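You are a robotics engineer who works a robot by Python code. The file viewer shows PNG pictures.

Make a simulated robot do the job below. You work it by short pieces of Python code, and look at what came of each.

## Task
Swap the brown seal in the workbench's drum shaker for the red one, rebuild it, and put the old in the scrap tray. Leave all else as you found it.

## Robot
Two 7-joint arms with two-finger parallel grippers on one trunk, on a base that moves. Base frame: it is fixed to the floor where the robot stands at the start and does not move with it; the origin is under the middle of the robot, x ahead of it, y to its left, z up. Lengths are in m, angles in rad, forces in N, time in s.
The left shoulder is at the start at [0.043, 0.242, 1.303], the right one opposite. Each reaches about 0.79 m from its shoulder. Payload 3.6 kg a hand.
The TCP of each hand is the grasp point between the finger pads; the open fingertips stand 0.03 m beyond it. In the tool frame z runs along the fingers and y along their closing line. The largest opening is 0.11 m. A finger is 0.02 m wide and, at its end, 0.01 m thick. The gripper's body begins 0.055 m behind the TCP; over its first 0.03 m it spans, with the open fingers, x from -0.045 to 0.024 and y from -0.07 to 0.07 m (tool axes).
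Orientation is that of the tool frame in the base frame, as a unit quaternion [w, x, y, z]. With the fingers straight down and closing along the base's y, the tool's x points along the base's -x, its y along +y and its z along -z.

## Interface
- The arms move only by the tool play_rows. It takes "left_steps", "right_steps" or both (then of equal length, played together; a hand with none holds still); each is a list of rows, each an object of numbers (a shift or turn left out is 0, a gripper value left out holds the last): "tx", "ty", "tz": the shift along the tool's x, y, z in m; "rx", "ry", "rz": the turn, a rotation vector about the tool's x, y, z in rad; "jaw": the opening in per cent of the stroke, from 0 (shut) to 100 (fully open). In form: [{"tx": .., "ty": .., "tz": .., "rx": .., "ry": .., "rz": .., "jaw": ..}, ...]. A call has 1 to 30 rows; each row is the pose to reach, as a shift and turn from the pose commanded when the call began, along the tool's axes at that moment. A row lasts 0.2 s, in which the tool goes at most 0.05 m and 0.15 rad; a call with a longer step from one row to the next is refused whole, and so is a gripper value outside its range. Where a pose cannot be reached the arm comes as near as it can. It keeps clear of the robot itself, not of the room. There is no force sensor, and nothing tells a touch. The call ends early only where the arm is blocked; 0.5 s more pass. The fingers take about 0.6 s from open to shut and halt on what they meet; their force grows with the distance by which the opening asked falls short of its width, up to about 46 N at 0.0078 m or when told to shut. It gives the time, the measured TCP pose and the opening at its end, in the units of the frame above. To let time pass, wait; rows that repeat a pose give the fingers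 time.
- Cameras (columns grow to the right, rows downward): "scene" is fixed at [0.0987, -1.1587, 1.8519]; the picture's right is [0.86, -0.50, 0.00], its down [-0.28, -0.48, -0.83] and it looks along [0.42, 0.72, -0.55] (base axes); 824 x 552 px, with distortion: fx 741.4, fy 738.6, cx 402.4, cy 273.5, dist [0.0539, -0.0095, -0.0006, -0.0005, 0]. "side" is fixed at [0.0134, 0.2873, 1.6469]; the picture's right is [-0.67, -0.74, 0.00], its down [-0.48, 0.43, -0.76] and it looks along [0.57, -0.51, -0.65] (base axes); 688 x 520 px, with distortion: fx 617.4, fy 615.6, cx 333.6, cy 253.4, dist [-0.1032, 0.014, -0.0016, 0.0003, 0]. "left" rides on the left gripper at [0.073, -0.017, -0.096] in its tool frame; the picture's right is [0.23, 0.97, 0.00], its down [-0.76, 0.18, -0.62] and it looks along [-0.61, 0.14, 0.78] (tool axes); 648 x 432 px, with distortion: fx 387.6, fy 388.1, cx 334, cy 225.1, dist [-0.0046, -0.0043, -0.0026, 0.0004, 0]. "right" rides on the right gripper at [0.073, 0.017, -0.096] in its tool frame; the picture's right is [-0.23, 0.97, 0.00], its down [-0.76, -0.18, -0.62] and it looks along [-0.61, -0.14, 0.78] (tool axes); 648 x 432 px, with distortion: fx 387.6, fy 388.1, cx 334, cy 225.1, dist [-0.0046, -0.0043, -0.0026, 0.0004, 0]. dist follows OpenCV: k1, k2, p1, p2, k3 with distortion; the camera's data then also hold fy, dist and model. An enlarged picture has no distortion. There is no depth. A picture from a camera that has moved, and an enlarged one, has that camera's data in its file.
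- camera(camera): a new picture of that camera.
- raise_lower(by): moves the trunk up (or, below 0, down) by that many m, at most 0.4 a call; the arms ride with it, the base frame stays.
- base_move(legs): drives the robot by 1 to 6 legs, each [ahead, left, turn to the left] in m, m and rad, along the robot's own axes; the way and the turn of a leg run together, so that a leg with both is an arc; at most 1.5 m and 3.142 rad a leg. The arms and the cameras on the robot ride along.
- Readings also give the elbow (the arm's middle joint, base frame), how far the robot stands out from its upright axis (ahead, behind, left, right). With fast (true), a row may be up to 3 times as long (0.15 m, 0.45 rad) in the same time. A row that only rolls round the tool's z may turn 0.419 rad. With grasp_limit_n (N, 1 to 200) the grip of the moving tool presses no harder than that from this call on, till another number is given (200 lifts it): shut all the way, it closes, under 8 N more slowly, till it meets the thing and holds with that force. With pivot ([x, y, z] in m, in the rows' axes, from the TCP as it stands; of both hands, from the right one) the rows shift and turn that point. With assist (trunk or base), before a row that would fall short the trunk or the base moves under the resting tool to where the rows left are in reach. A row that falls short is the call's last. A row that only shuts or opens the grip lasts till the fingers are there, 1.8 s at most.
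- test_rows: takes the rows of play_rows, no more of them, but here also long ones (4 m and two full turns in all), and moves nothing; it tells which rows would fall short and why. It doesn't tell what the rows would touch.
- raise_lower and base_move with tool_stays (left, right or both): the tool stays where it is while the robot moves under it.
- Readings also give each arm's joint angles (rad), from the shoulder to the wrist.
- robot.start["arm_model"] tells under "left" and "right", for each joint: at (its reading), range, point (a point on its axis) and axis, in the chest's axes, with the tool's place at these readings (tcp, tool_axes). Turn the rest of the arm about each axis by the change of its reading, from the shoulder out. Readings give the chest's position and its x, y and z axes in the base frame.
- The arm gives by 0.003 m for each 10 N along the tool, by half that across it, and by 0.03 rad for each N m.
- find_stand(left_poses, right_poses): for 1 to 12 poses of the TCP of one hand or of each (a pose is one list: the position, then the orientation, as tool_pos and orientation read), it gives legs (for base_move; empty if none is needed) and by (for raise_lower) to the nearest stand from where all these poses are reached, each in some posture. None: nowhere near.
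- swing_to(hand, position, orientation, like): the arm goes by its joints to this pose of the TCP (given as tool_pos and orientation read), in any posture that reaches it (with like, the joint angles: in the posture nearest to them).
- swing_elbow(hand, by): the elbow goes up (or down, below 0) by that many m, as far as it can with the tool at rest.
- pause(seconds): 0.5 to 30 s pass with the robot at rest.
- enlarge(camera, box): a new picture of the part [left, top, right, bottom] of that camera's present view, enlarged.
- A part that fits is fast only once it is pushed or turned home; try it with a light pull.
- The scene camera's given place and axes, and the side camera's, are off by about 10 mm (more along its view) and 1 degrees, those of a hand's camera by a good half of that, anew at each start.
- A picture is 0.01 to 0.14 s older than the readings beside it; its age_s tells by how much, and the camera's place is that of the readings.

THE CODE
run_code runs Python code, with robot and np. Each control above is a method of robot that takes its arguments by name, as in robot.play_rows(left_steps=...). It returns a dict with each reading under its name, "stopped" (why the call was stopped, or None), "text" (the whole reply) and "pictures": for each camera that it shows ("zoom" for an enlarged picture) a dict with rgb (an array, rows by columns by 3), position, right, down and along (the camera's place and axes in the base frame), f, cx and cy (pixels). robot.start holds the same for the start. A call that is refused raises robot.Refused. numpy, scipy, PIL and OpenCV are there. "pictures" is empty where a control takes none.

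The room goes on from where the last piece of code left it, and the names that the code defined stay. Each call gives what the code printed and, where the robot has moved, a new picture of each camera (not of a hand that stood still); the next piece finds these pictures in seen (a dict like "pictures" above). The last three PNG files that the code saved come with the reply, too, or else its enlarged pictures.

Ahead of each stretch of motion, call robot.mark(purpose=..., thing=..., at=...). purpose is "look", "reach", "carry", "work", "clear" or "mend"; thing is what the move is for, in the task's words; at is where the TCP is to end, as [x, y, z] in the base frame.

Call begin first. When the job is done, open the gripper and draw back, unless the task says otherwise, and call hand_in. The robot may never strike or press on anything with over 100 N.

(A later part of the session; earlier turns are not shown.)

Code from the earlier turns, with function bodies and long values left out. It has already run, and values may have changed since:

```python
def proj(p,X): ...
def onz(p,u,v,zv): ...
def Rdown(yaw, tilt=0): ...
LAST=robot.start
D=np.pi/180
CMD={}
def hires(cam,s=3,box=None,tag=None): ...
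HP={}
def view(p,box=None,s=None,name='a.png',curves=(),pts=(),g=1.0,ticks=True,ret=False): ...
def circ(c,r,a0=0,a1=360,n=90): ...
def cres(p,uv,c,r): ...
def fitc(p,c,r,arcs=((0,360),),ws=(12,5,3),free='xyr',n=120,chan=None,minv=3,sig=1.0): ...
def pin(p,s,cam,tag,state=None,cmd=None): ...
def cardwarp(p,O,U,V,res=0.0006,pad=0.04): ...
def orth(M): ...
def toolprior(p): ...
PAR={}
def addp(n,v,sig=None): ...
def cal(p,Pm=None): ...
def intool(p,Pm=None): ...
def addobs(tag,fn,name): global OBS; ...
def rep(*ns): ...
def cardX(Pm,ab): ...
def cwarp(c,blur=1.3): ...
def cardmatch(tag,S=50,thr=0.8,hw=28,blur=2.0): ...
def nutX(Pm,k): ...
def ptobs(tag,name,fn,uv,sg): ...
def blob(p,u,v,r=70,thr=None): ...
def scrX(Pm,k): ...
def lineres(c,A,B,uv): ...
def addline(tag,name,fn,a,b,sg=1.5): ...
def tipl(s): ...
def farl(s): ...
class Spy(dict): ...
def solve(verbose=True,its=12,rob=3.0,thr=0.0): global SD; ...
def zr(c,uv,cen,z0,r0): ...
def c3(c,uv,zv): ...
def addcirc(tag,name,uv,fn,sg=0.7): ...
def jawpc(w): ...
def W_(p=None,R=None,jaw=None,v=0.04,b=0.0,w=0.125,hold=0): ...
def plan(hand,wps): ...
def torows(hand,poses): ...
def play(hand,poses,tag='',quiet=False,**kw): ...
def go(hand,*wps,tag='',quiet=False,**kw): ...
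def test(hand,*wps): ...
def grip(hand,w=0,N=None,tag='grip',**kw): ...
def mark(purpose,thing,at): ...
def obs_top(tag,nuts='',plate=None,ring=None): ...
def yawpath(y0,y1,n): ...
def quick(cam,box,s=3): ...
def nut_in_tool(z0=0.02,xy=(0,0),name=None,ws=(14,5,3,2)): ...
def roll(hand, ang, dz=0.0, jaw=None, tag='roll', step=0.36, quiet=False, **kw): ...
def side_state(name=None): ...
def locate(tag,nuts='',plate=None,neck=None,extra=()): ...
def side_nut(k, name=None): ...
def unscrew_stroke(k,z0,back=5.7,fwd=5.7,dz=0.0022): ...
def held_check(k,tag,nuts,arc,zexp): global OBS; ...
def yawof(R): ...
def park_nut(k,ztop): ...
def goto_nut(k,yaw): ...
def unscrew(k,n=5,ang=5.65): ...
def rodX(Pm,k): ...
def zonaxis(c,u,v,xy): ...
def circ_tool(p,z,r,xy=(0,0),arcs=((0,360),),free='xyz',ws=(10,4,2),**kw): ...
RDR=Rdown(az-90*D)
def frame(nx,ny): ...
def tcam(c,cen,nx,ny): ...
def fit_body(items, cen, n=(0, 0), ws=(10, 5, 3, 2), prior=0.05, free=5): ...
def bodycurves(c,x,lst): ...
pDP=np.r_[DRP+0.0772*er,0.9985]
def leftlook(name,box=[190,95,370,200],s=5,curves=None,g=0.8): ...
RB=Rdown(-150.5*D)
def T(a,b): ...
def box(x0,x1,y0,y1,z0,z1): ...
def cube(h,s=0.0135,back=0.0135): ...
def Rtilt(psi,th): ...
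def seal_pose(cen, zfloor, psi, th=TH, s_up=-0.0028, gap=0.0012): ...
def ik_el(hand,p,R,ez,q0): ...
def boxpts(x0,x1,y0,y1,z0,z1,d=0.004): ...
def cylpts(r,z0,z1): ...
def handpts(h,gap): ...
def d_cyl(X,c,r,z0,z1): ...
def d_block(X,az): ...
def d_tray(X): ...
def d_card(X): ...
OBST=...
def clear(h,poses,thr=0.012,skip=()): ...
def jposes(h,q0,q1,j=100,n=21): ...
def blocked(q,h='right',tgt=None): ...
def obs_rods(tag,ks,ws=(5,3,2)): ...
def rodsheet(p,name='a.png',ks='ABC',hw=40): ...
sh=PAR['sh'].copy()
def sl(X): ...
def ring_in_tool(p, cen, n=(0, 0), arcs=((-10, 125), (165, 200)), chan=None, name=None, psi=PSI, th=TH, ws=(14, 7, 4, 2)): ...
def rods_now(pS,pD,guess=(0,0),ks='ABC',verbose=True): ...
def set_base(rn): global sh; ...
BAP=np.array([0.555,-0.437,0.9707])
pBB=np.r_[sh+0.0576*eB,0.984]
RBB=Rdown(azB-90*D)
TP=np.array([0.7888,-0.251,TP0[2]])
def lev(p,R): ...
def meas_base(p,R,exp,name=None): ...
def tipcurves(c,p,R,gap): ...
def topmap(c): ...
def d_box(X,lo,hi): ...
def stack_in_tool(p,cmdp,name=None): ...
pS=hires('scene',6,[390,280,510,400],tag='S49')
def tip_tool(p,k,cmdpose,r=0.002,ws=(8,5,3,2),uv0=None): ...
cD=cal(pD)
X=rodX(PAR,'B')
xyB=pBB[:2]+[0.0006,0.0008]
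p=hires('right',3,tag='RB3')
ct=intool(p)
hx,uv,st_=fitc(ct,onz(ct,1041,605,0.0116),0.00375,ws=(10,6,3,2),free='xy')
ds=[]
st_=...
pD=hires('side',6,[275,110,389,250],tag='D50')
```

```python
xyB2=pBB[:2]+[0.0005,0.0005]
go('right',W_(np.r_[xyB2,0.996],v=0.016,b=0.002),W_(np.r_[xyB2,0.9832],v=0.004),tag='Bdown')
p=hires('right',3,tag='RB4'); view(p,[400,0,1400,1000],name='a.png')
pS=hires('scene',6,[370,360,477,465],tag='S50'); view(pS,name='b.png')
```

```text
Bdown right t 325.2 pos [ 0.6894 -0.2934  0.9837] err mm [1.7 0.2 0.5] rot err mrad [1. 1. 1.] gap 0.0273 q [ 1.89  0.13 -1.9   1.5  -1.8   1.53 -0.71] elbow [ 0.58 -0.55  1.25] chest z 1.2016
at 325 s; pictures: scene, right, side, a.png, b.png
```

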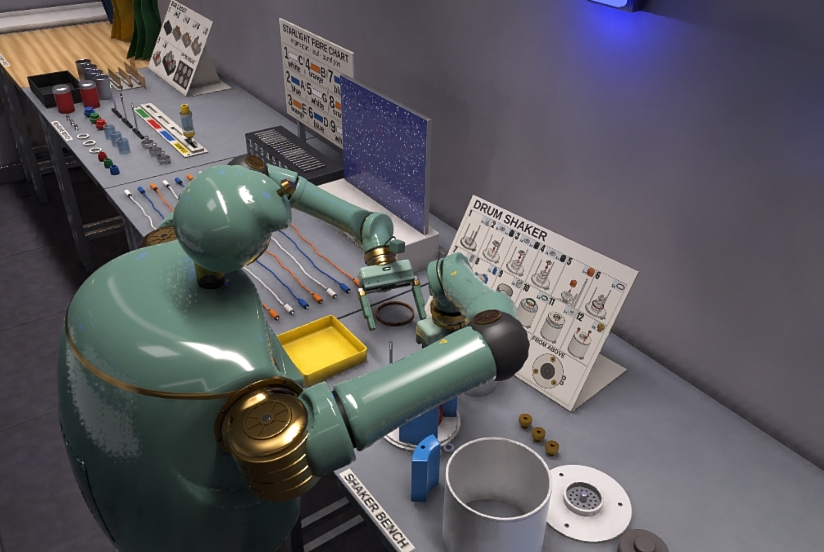

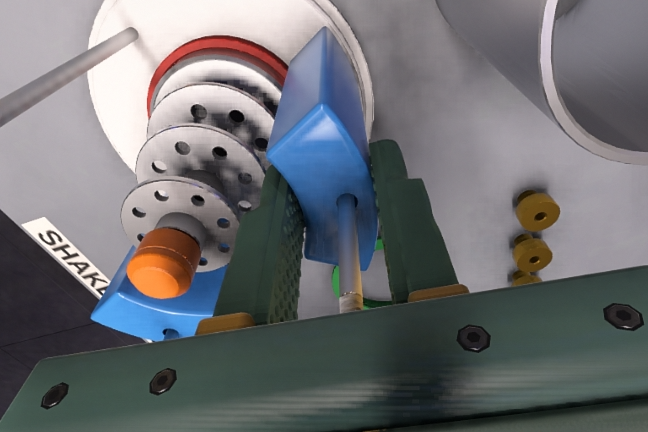

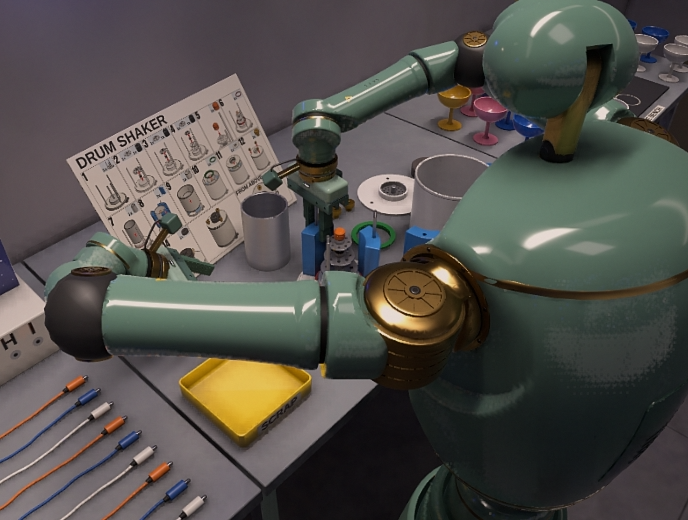

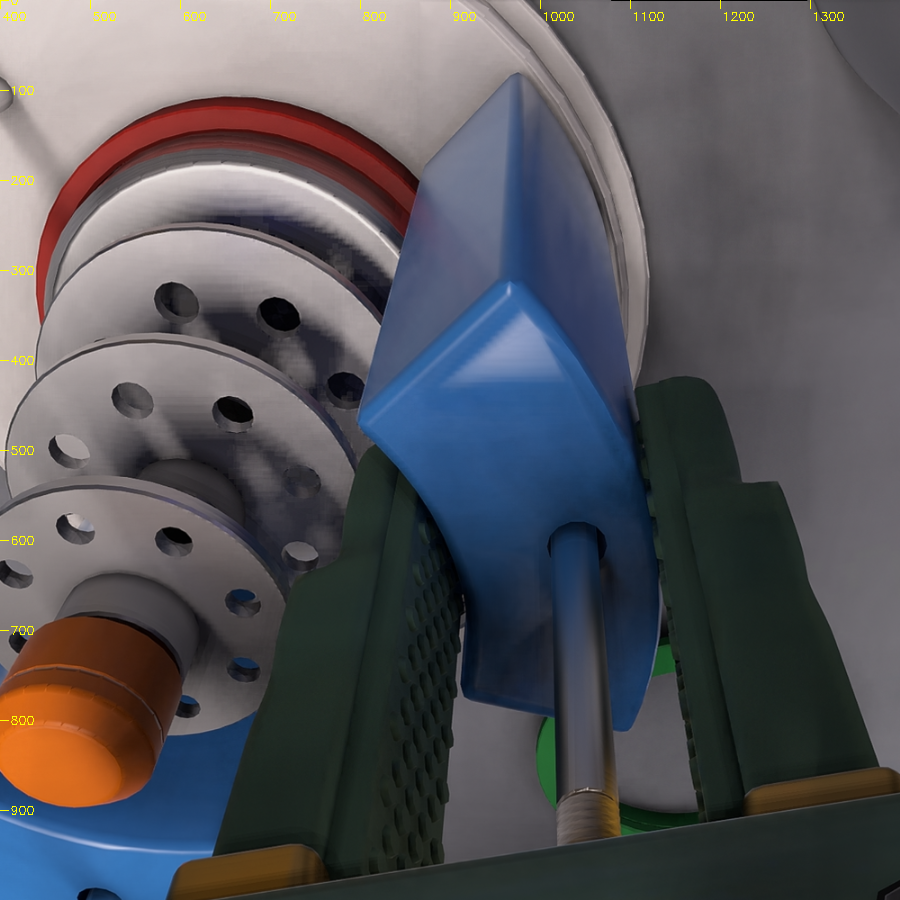

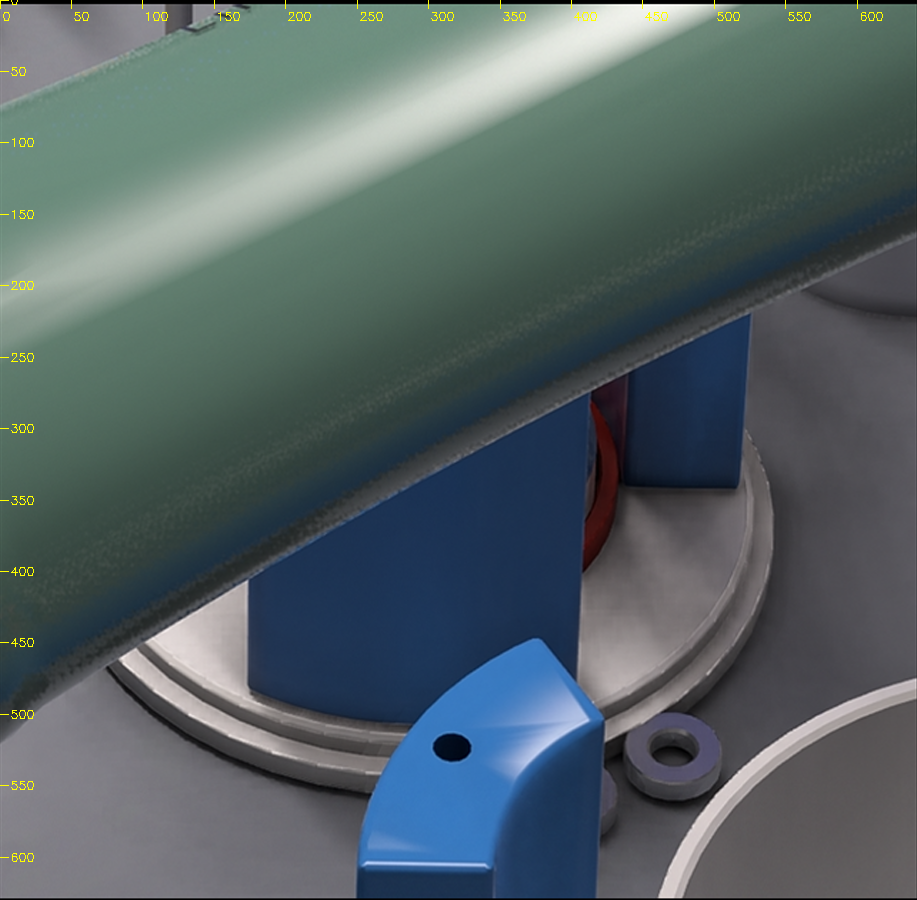

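```python
cS=cal(pS); hA=BAP+RB@[-0.0009,-0.0035,0.0118]; print(hA,onz(cS,315,521,hA[2]))
OBST['blockB']=lambda X:d_block(X,-0.6*D); OBST['drum']=lambda X:d_cyl(X,np.array([0.60,-0.575]),0.08,0.86,1.005)
mark('clear','blue block',np.r_[xyB2,1.08])
grip('right',0.038)
wps=[W_(np.r_[xyB2,1.085],v=0.025,b=0.015),W_(np.r_[BAP[:2]+[0.01,0.01],1.085],RB,v=0.04,b=0.03),W_(BAP+[0,0,0.035],v=0.025)]
ps=plan('right',wps); clear('right',ps,0.015)
mark('reach','blue block',BAP)
go('right',*wps,tag='preA')
p=hires('right',3,tag='RA1'); ct=intool(p); e=RB.T@(hA-CMD['right'][0])
hx,uv,st_=fitc(ct,e,0.00375,ws=(12,6,3,2),free='xy'); print('hole',hx,st_,e)
view(p,[500,0,1400,1000],name='a.png',curves=[proj(ct,circ(hx[:3],0.00375))])
```

```text
[ 0.5525 -0.4344  0.9589] [ 0.5539 -0.4312  0.9589]
grip right t 325.9 pos [ 0.6893 -0.2934  0.9837] err mm [1.6 0.2 0.5] rot err mrad [1. 4. 1.] gap 0.0384 q [ 1.89  0.13 -1.9   1.49 -1.8   1.53 -0.71] elbow [ 0.58 -0.55  1.25] chest z 1.2016
{('tip', 'stack'): (np.float64(7.1), 1), ('tip', 'rodB'): (np.float64(12.2), 0), ('tip', 'blockB'): (np.float64(5.6), 0), ('finger', 'stack'): (np.float64(2.1), 0), ('finger', 'rodB'): (np.float64(12.2), 0)}
preA right t 329.9 pos [ 0.5552 -0.4369  1.0056] err mm [ 0.2  0.1 -0.1] rot err mrad [-1.  2. -1.] gap 0.0384 q [ 1.98  0.69 -1.87  2.31 -1.97  1.59  0.59] elbow [ 0.53 -0.72  1.26] chest z 1.2016
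hole [ 0.0005 -0.0045  0.0468  0.0037] (120, 120, 0.18) [-0.0009 -0.0035  0.0468]
at 330 s; pictures: scene, right, side, a.png
```

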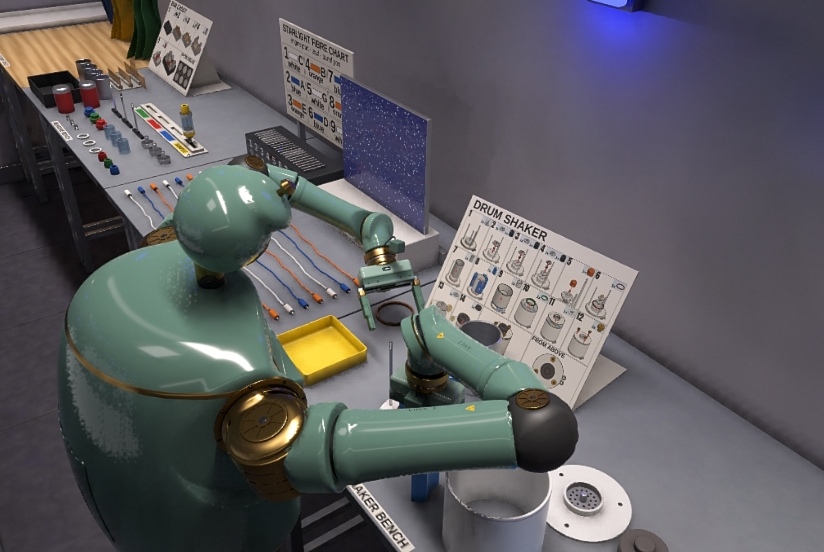

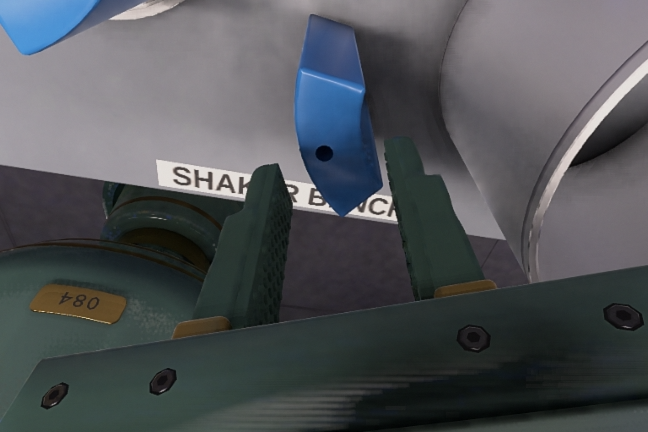

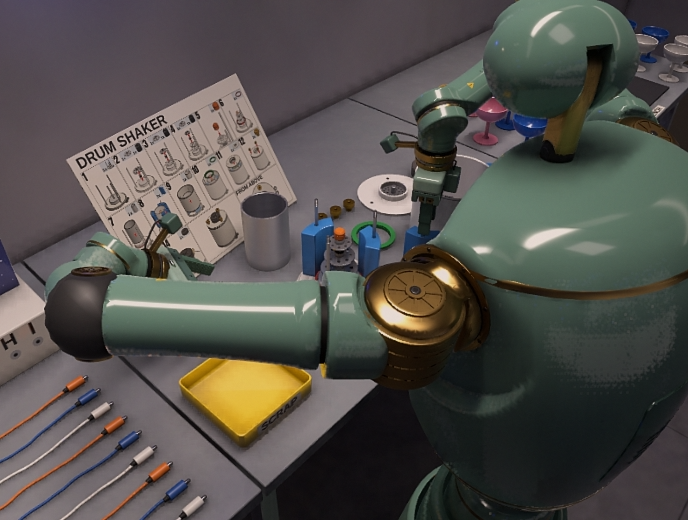

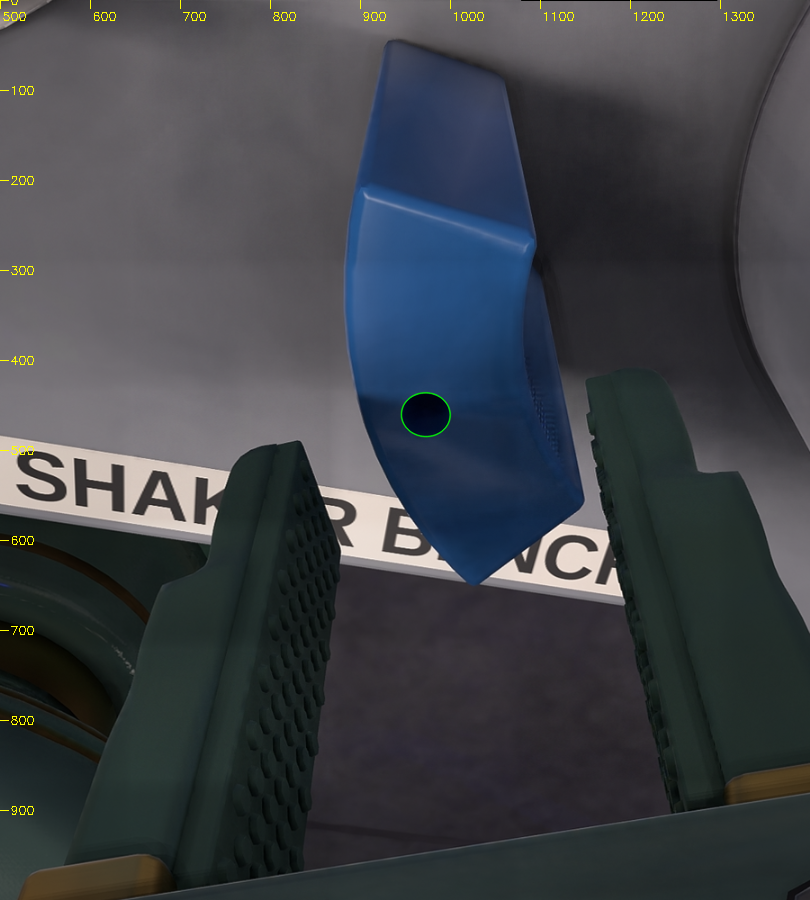

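```python
BA2=BAP+RB@[0.0011,-0.001,0]
go('right',W_(BA2,v=0.012),tag='atA')
grip('right',0,N=30)
eA=(rodX(PAR,'A')[:2]-sh)/np.linalg.norm(rodX(PAR,'A')[:2]-sh)
pAA=rodX(PAR,'A')-RB@[-0.0008,-0.0035,0]; xyA=pAA[:2]
mark('carry','blue block',np.r_[xyA,0.984])
wps=[W_(BA2+[0,0,0.03],v=0.02,b=0.01),W_(np.r_[BA2[:2],1.166],v=0.04,b=0.02),W_(np.r_[xyA+[-0.004,-0.02],1.164],v=0.04,b=0.012),W_(np.r_[xyA,1.150],v=0.012)]
test('right',*wps)
go('right',*wps,tag='Aover')
p=hires('right',3,tag='RA2'); ct=intool(p)
hx,uv,st_=fitc(ct,[-0.0008,-0.0035,0.0118],0.00375,ws=(12,6,3,2),free='xy'); print('hole',hx,st_)
pD=hires('side',6,[275,120,389,270],tag='D51'); view(pD,name='b.png')
view(p,name='a.png',curves=[proj(ct,circ(hx[:3],0.00375))],pts=[proj(ct,RB.T@(rodX(PAR,k)-CMD['right'][0])) for k in 'BC'])
```

```text
atA right t 331.2 pos [ 0.5561 -0.436   0.9713] err mm [ 0.6 -0.4  0.6] rot err mrad [-1.  2. -1.] gap 0.0384 q [ 1.91  0.66 -1.94  2.29 -2.05  1.52  0.64] elbow [ 0.53 -0.71  1.25] chest z 1.2019
grip right t 332.2 pos [ 0.5559 -0.4364  0.9718] err mm [ 0.4 -0.8  1.1] rot err mrad [ 1.  4. -1.] gap 0.0273 q [ 1.91  0.66 -1.94  2.3  -2.05  1.52  0.64] elbow [ 0.53 -0.71  1.25] chest z 1.2019
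every row is in reach
Aover right t 335.3 pos [ 0.6014 -0.2425  1.1506] err mm [-0.3 -0.7  0.6] rot err mrad [-1.  4. -1.] gap 0.0273 q [ 2.19  0.05 -1.67  1.59 -1.65  1.81  0.41] elbow [ 0.56 -0.53  1.35] chest z 1.206
hole [-0.0016 -0.0039  0.0118  0.0037] (120, 120, 0.2)
at 335 s; pictures: scene, right, side, b.png, a.png
```

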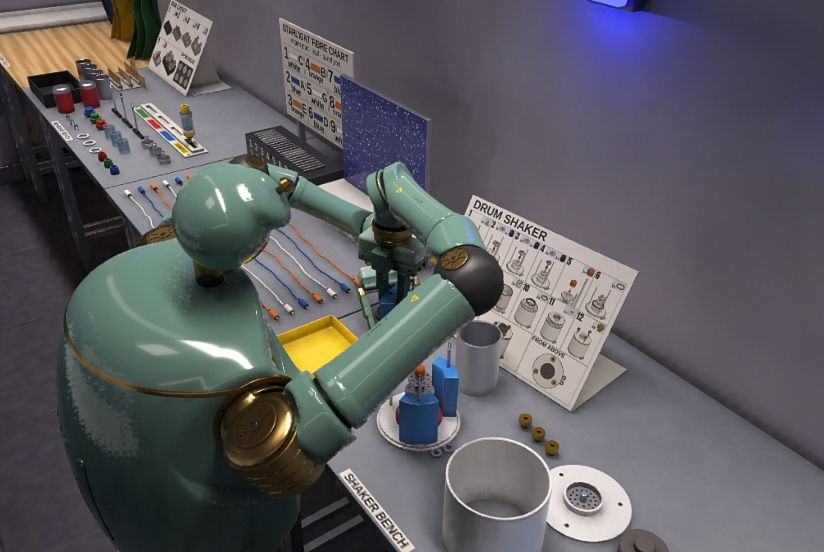

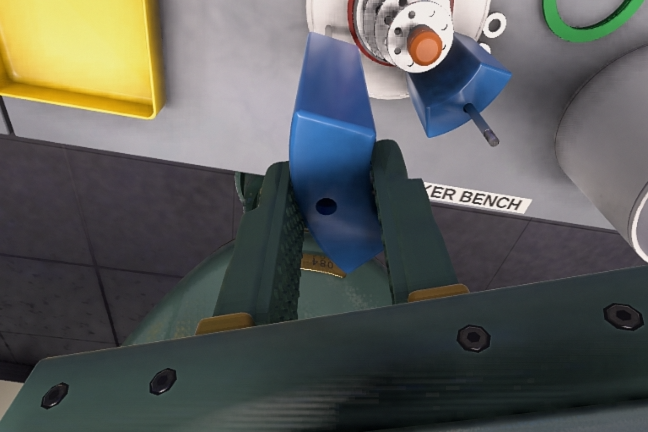

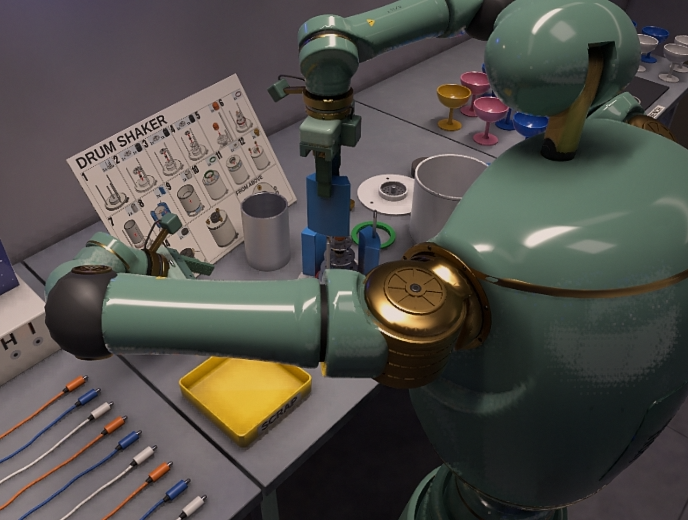

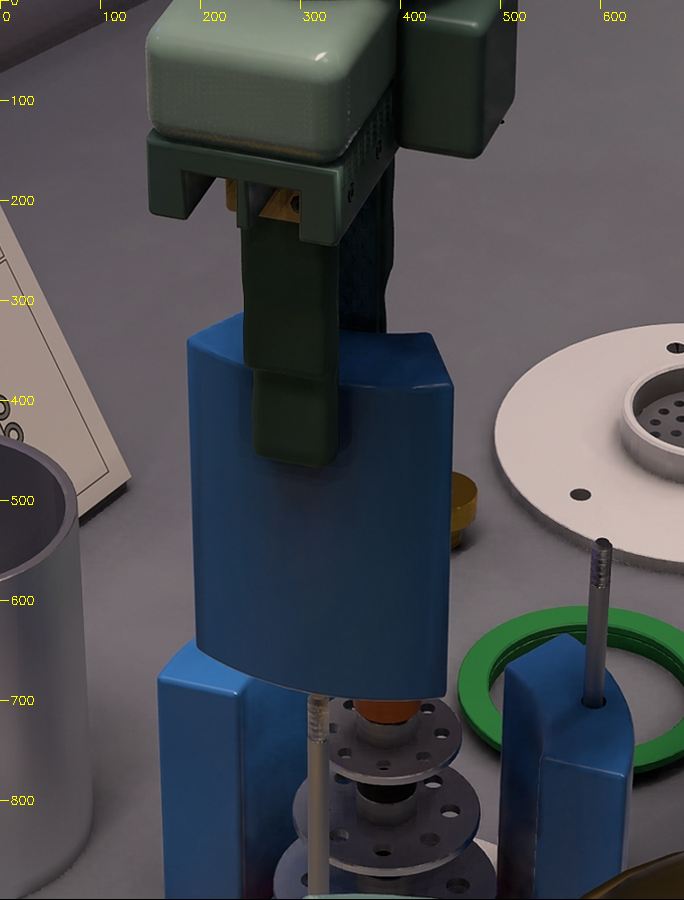

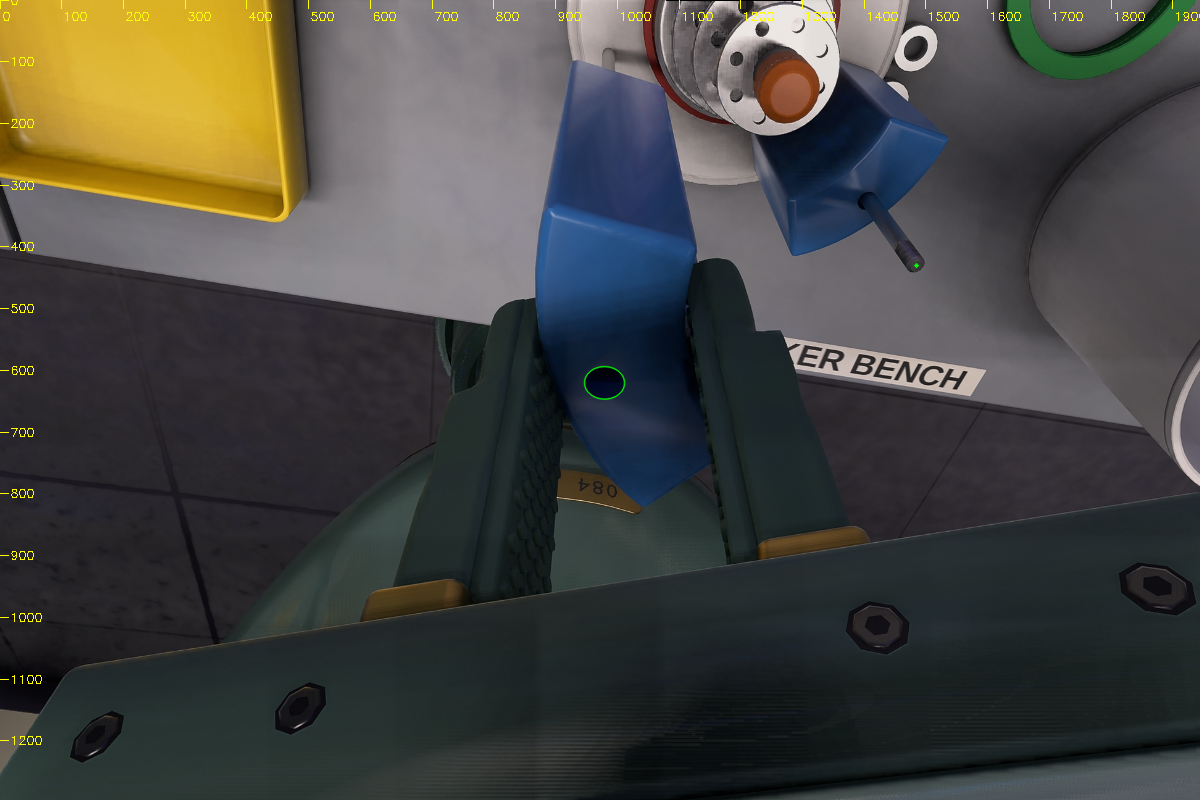

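```python
def blockmodel(top_hole,R,az):
    # block outline with the hole's top centre at top_hole, in world axes turned by R
    def ring(z): return np.vstack([circ([0,0,z],0.046,az-30,az+30,30),circ([0,0,z],0.0705,az+30,az-30,30),circ([0,0,z],0.046,az-30,az-30,2)])-[0.0619*np.cos(az*D),0.0619*np.sin(az*D),0]
    return [ring(z)@R.T+top_hole for z in (0,-0.0988)]
azA=119.4
cD=cal(pD); X=rodX(PAR,'A')
m=blockmodel(np.r_[X[:2],1.150-0.0118+0.0006],np.eye(3),azA)
view(pD,[150,280,500,780],name='b.png',curves=[proj(cD,a) for a in m]+[proj(cD,np.array([X-[0,0,0.05],X+[0,0,0.11]]))])
mt=[(a@RB) for a in blockmodel(RB@hx[:3],np.eye(3),azA)]
view(p,[750,50,1250,900],name='a.png',curves=[proj(ct,a) for a in mt],g=0.7)
for k in 'C':
    x,st_,e=tip_tool(p,k,CMD['right']); print(k,((x-e)*1e3).round(2),st_); dC=x-e
print('rod A tip in tool',((RB.T@(rodX(PAR,'A')-CMD['right'][0])+dC)*1e3).round(2))
for t in('R27','R28','R29','R30','R31'):
    if t in HP:
        pp=HP[t]; print(t,pp['cmd']['right'][0],end=' ')
        try:
            h_,_,s_=fitc(intool(pp),[-0.0008,-0.0035,0.0118],0.00375,ws=(12,6,3,2),free='xy'); print(h_,s_)
        except Exception as e_: print(e_)
p31=HP['R30']; view(p31,[750,50,1250,900],name='c.png',curves=[proj(ct,a) for a in mt],g=0.7)
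```

```text
C [-0.46  0.18  0.  ] (24, 27, 0.38)
rod A tip in tool [ -1.26  -3.32 119.6 ]
R27 [ 0.6002 -0.2415  0.984 ] [-0.001  -0.0039  0.0118  0.0037] (83, 83, 0.27)
R28 [ 0.6002 -0.2415  1.004 ] [-0.001  -0.0039  0.0118  0.0037] (79, 80, 0.29)
R29 [ 0.6002 -0.2415  1.134 ] [-0.001  -0.0039  0.0118  0.0037] (120, 120, 0.2)
R30 [ 0.555  -0.437   0.9707] [-0.0009 -0.0039  0.0118  0.0037] (115, 115, 0.28)
R31 [ 0.555  -0.437   0.9707] [-0.0009 -0.0034  0.0118  0.0037] (120, 120, 0.24)
at 335 s; pictures: b.png, a.png, c.png
```

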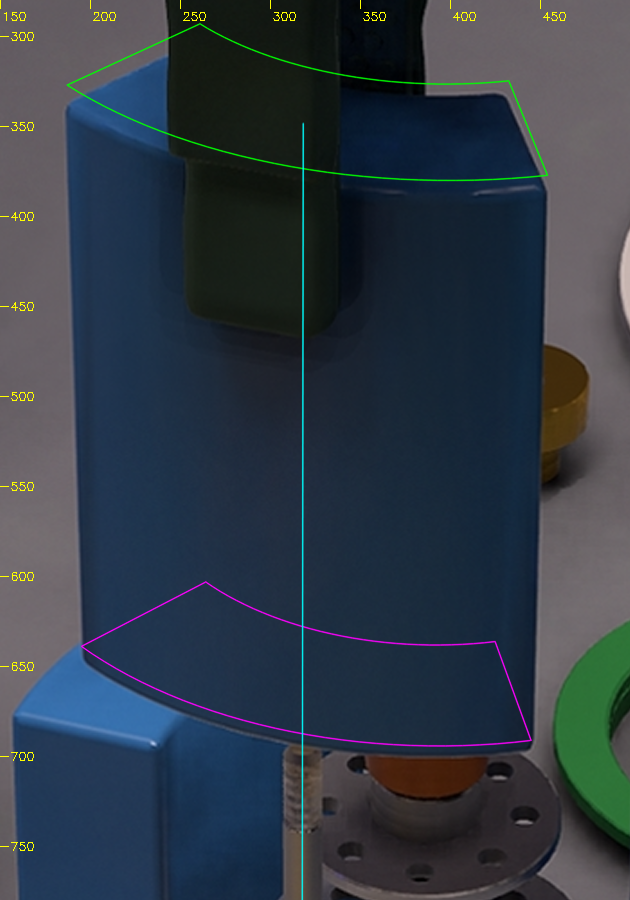

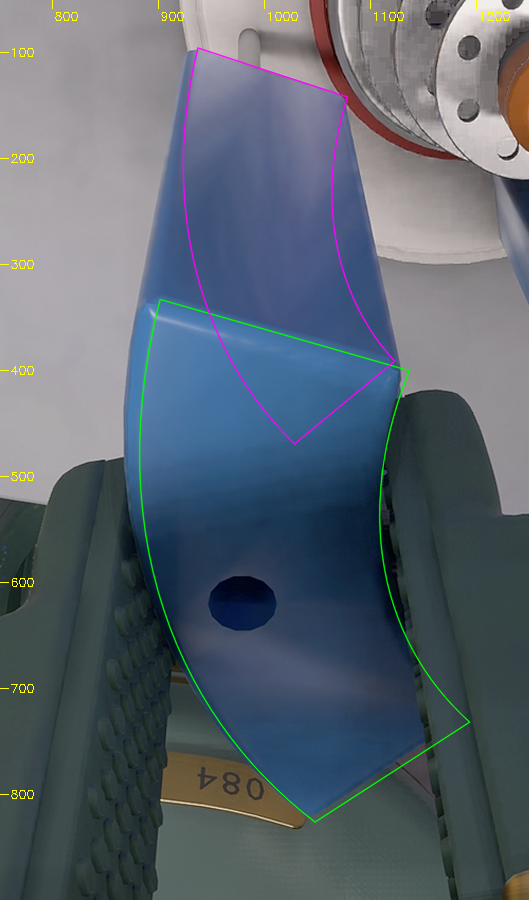

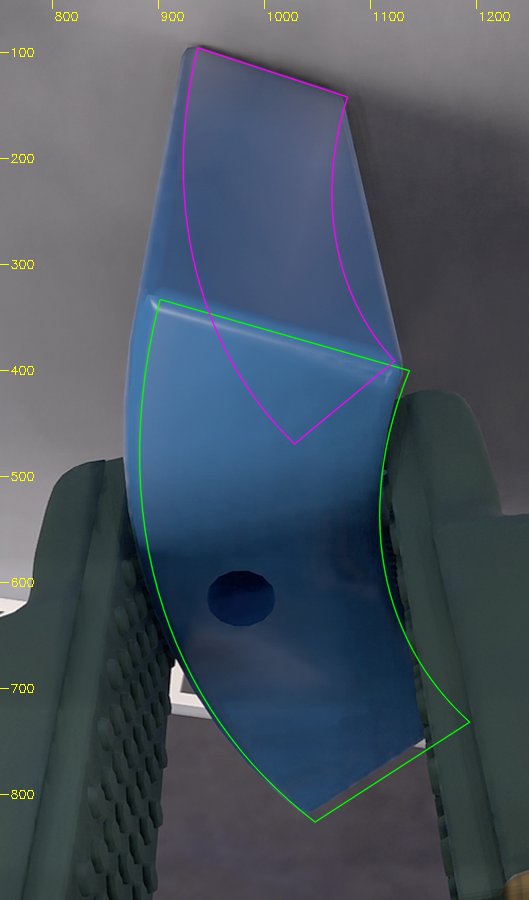

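```python
xyA2=xyA+(RB@[0.0002,0.0004,0])[:2]
go('right',W_(np.r_[xyA2,1.131],v=0.003),tag='Aon')
p=hires('right',3,tag='RA3'); ct=intool(p); hx2,uv,st_=fitc(ct,hx[:3],0.00375,ws=(12,6,3,2),free='xy'); print('hole',hx2,st_)
ok=np.abs(hx2-hx).max()<0.0004 and abs(LAST['right_tool_pos'][2]-1.131)<0.002
print(ok)
if ok:
    go('right',W_(np.r_[xyA2,0.996],v=0.016,b=0.002),W_(np.r_[xyA2,0.9838],v=0.004),tag='Adown')
    p=hires('right',3,tag='RA4'); view(p,[600,0,1700,1000],name='a.png'); view(HP['R27'],[600,0,1700,1000],name='b.png')
```

```text
Aon right t 337.0 pos [ 0.602  -0.2413  1.1314] err mm [-0.1  0.8  0.4] rot err mrad [-1.  4. -1.] gap 0.0273 q [ 2.15  0.05 -1.68  1.61 -1.67  1.78  0.44] elbow [ 0.56 -0.53  1.34] chest z 1.206
hole [-0.0016 -0.0039  0.0118  0.0037] (120, 120, 0.19)
True
Adown right t 340.0 pos [ 0.6039 -0.2423  0.9845] err mm [ 1.8 -0.2  0.7] rot err mrad [ 1.  4. -1.] gap 0.0273 q [ 1.89  0.02 -1.85  1.69 -1.85  1.52  0.65] elbow [ 0.59 -0.52  1.25] chest z 1.206
at 340 s; pictures: scene, right, side, a.png, b.png
```

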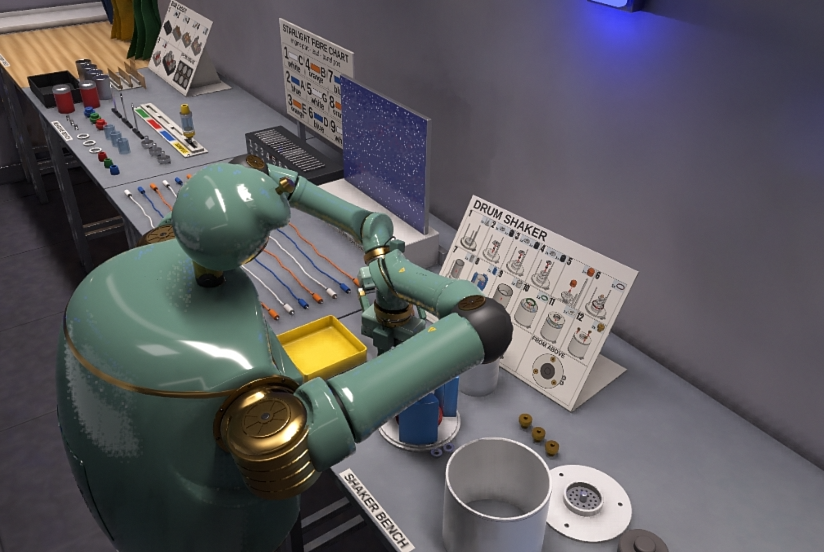

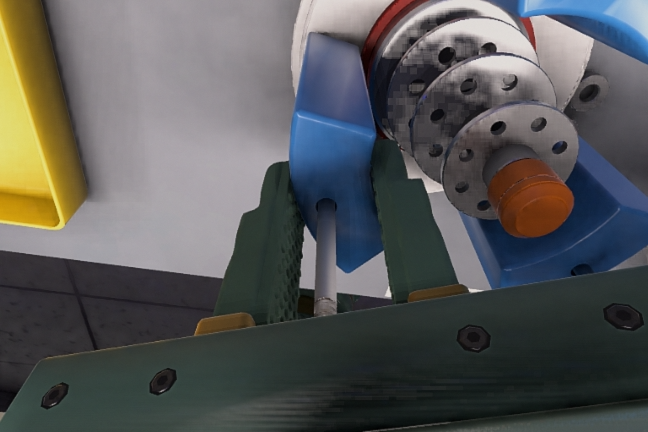

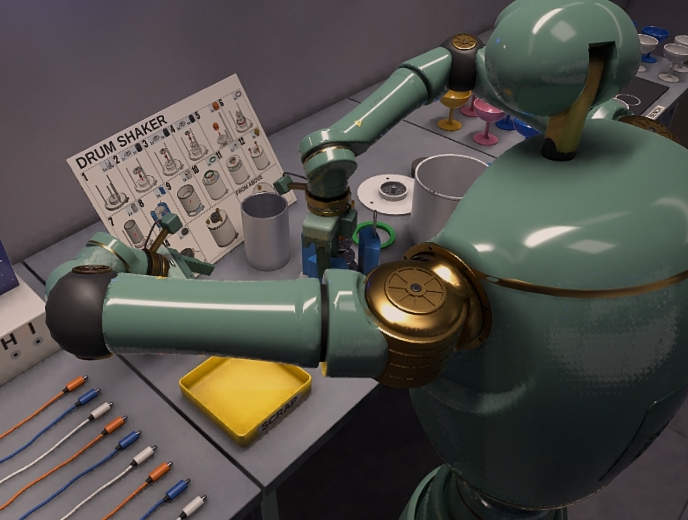

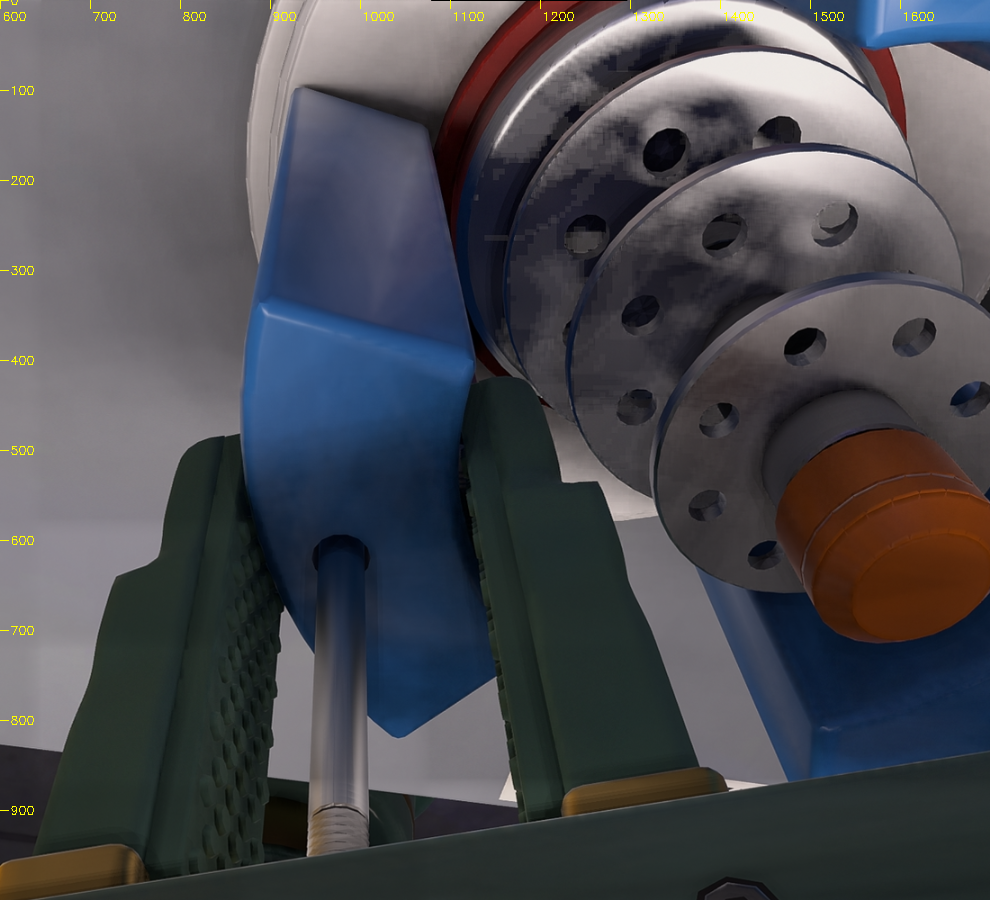

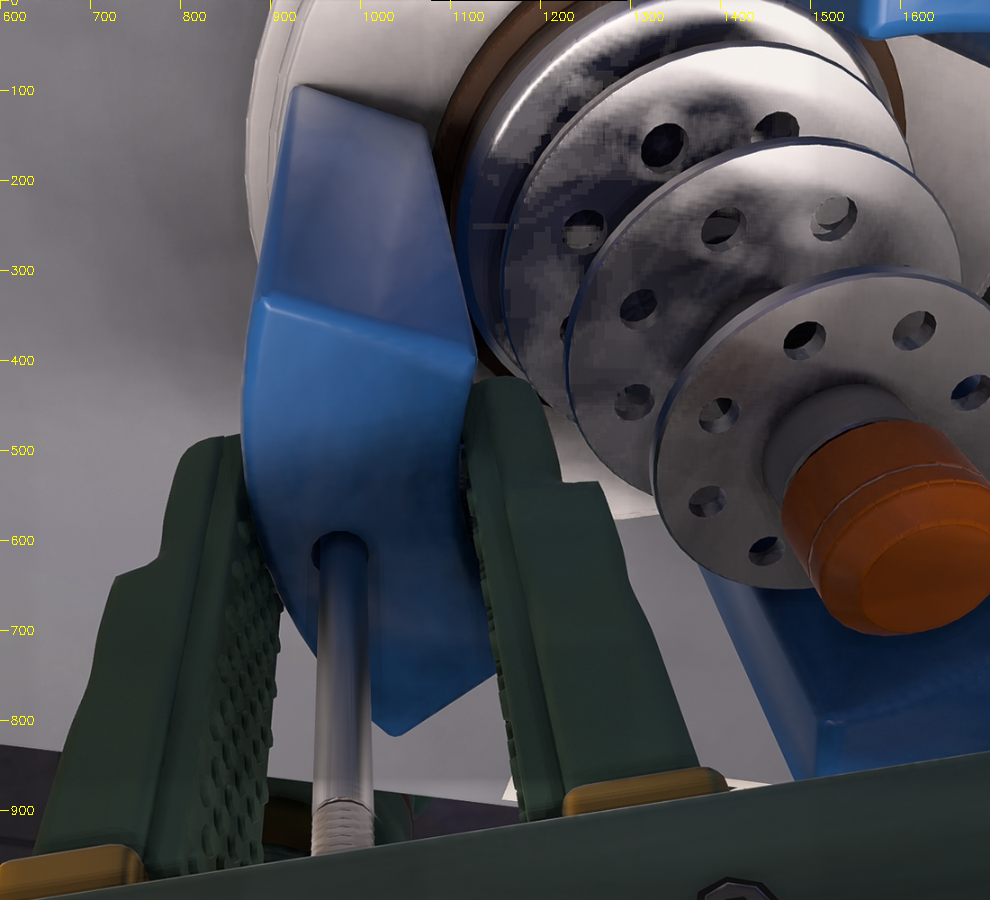

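```python
OBST['blockA']=lambda X:d_block(X,119.4*D)
mark('clear','blue block',np.r_[xyA2,1.085])
grip('right',0.037)
wps=[W_(np.r_[xyA2,1.088],v=0.025,b=0.015),W_(np.r_[pDP[:2]+[0,0.03],1.085],RDR,jawpc(0.022),v=0.04,b=0.03),W_(pDP+[0,0,0.046],v=0.02)]
ps=plan('right',wps); clear('right',ps,0.015)
mark('reach','drum',pDP)
go('right',*wps,tag='preDrum')
pS=hires('scene',6,[340,330,477,465],tag='S52'); pD=hires('side',6,[275,140,389,325],tag='D52'); rn=rods_now(pS,pD)
view(pS,name='a.png'); view(pD,name='b.png')
```

```text
grip right t 340.5 pos [ 0.6021 -0.2425  0.9843] err mm [ 0.  -0.4  0.5] rot err mrad [ 0.  6. -1.] gap 0.037 q [ 1.89  0.02 -1.85  1.68 -1.85  1.52  0.65] elbow [ 0.58 -0.52  1.25] chest z 1.206
{('tip', 'stack'): (np.float64(7.4), 0), ('tip', 'rodA'): (np.float64(11.6), 0), ('tip', 'blockA'): (np.float64(5.0), 0), ('finger', 'stack'): (np.float64(2.5), 0), ('finger', 'rodA'): (np.float64(11.6), 0), ('tip', 'drum'): (np.float64(9.5), 16)}
preDrum right t 344.3 pos [ 0.6363 -0.6439  1.0443] err mm [-1.7 -1.7 -0.2] rot err mrad [-2.  1.  1.] gap 0.0221 q [ 2.27  1.16 -2.14  2.   -1.93  1.74 -0.3 ] elbow [ 0.41 -0.82  1.26] chest z 1.203
A [array([ 0.1, -0. ]), array([ 0., -0.])]
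B [array([ 0. , -0.1]), array([-0.2,  0.1])]
C [array([0.1, 0.2]), array([ 0. , -0.1])]
at 344 s; pictures: scene, right, side, a.png, b.png
```

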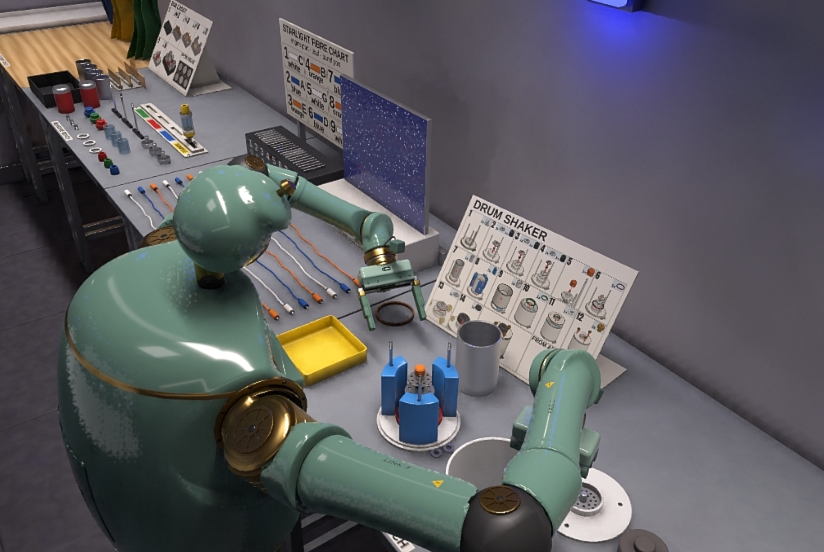

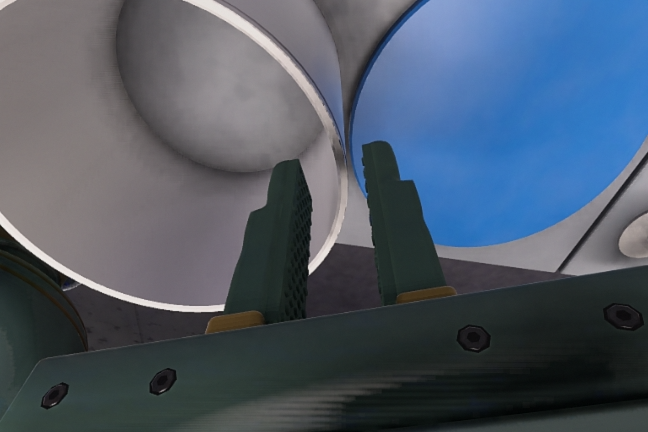

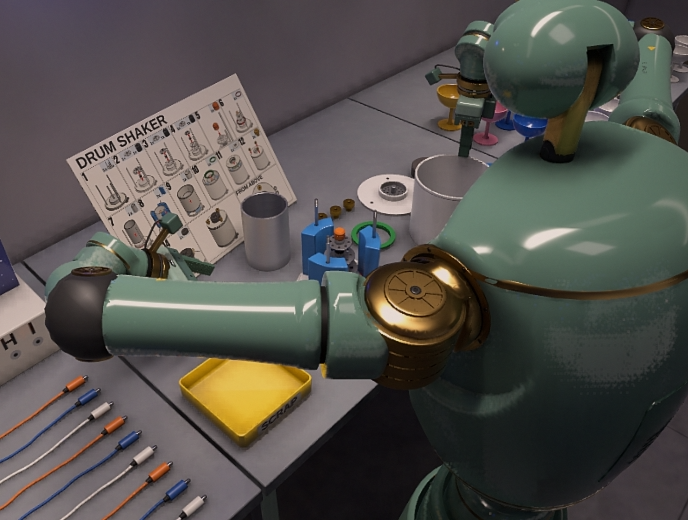

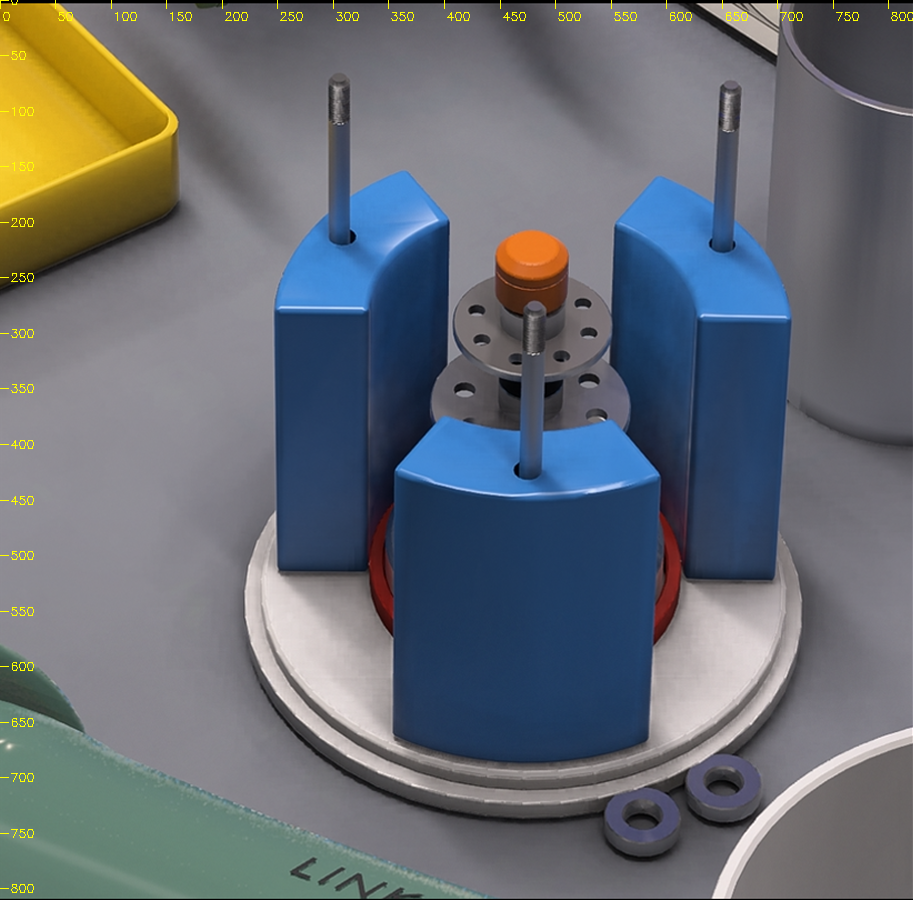

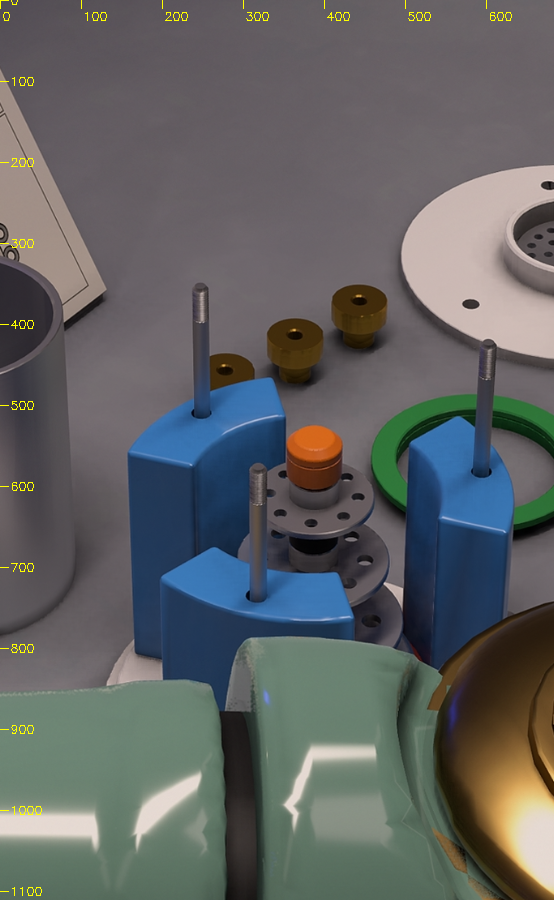

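```python
cS=cal(pS); cD=cal(pD)
for nm,uv in dict(A1=(404,198),A2=(331,277),B1=(555,204),B2=(630,284),C1=(399,376),C2=(552,379)).items():
    X=onz(cS,*uv,0.9725); d=X[:2]-sh; print(nm,round(np.hypot(*d)*1e3,1),round(np.degrees(np.arctan2(d[1],d[0])),1))
view(pS,[200,100,700,470],name='a.png',curves=[proj(cS,circ(np.r_[sh,0.9725],0.044))]); view(pD,[140,430,640,780],name='b.png',curves=[proj(cD,circ(np.r_[sh,0.9725],0.044))])
pT=hires('side',6,[220,175,320,280],tag='D53'); x,uv,st_=fitc(cal(pT),[*TP[:2],0.986],0.044,ws=(8,4,2),free='xy'); print(x,st_)
YT=PAR['bolt'][1]+60*D; RT=Rdown(YT)
wps=[W_(np.array([0.735,-0.14,1.04]),Rtilt(-112*D,22*D),v=0.04,b=0.04),W_(np.r_[TP[:2],1.045],RT,v=0.035,b=0.008),W_(np.r_[TP[:2],1.028],v=0.012)]
ps=plan('left',wps); clear('left',ps,0.03); test('left',*wps,W_(np.r_[TP[:2],0.9895]),W_(np.r_[TP[:2],1.02]),W_([0.755,-0.24,1.19]),W_(np.r_[sh,1.188]),W_(np.r_[sh,1.01]))
```

```text
A1 46.2 88.9
A2 44.6 146.2
B1 45.7 27.1
B2 46.8 -28.5
C1 47.3 -149.9
C2 47.0 -92.3
[ 0.7888 -0.2509  0.986   0.044 ] (93, 96, 0.3)
{('tip', 'tube'): (np.float64(13.0), 10)}
every row is in reach
at 344 s; pictures: scene, side, a.png, b.png
```

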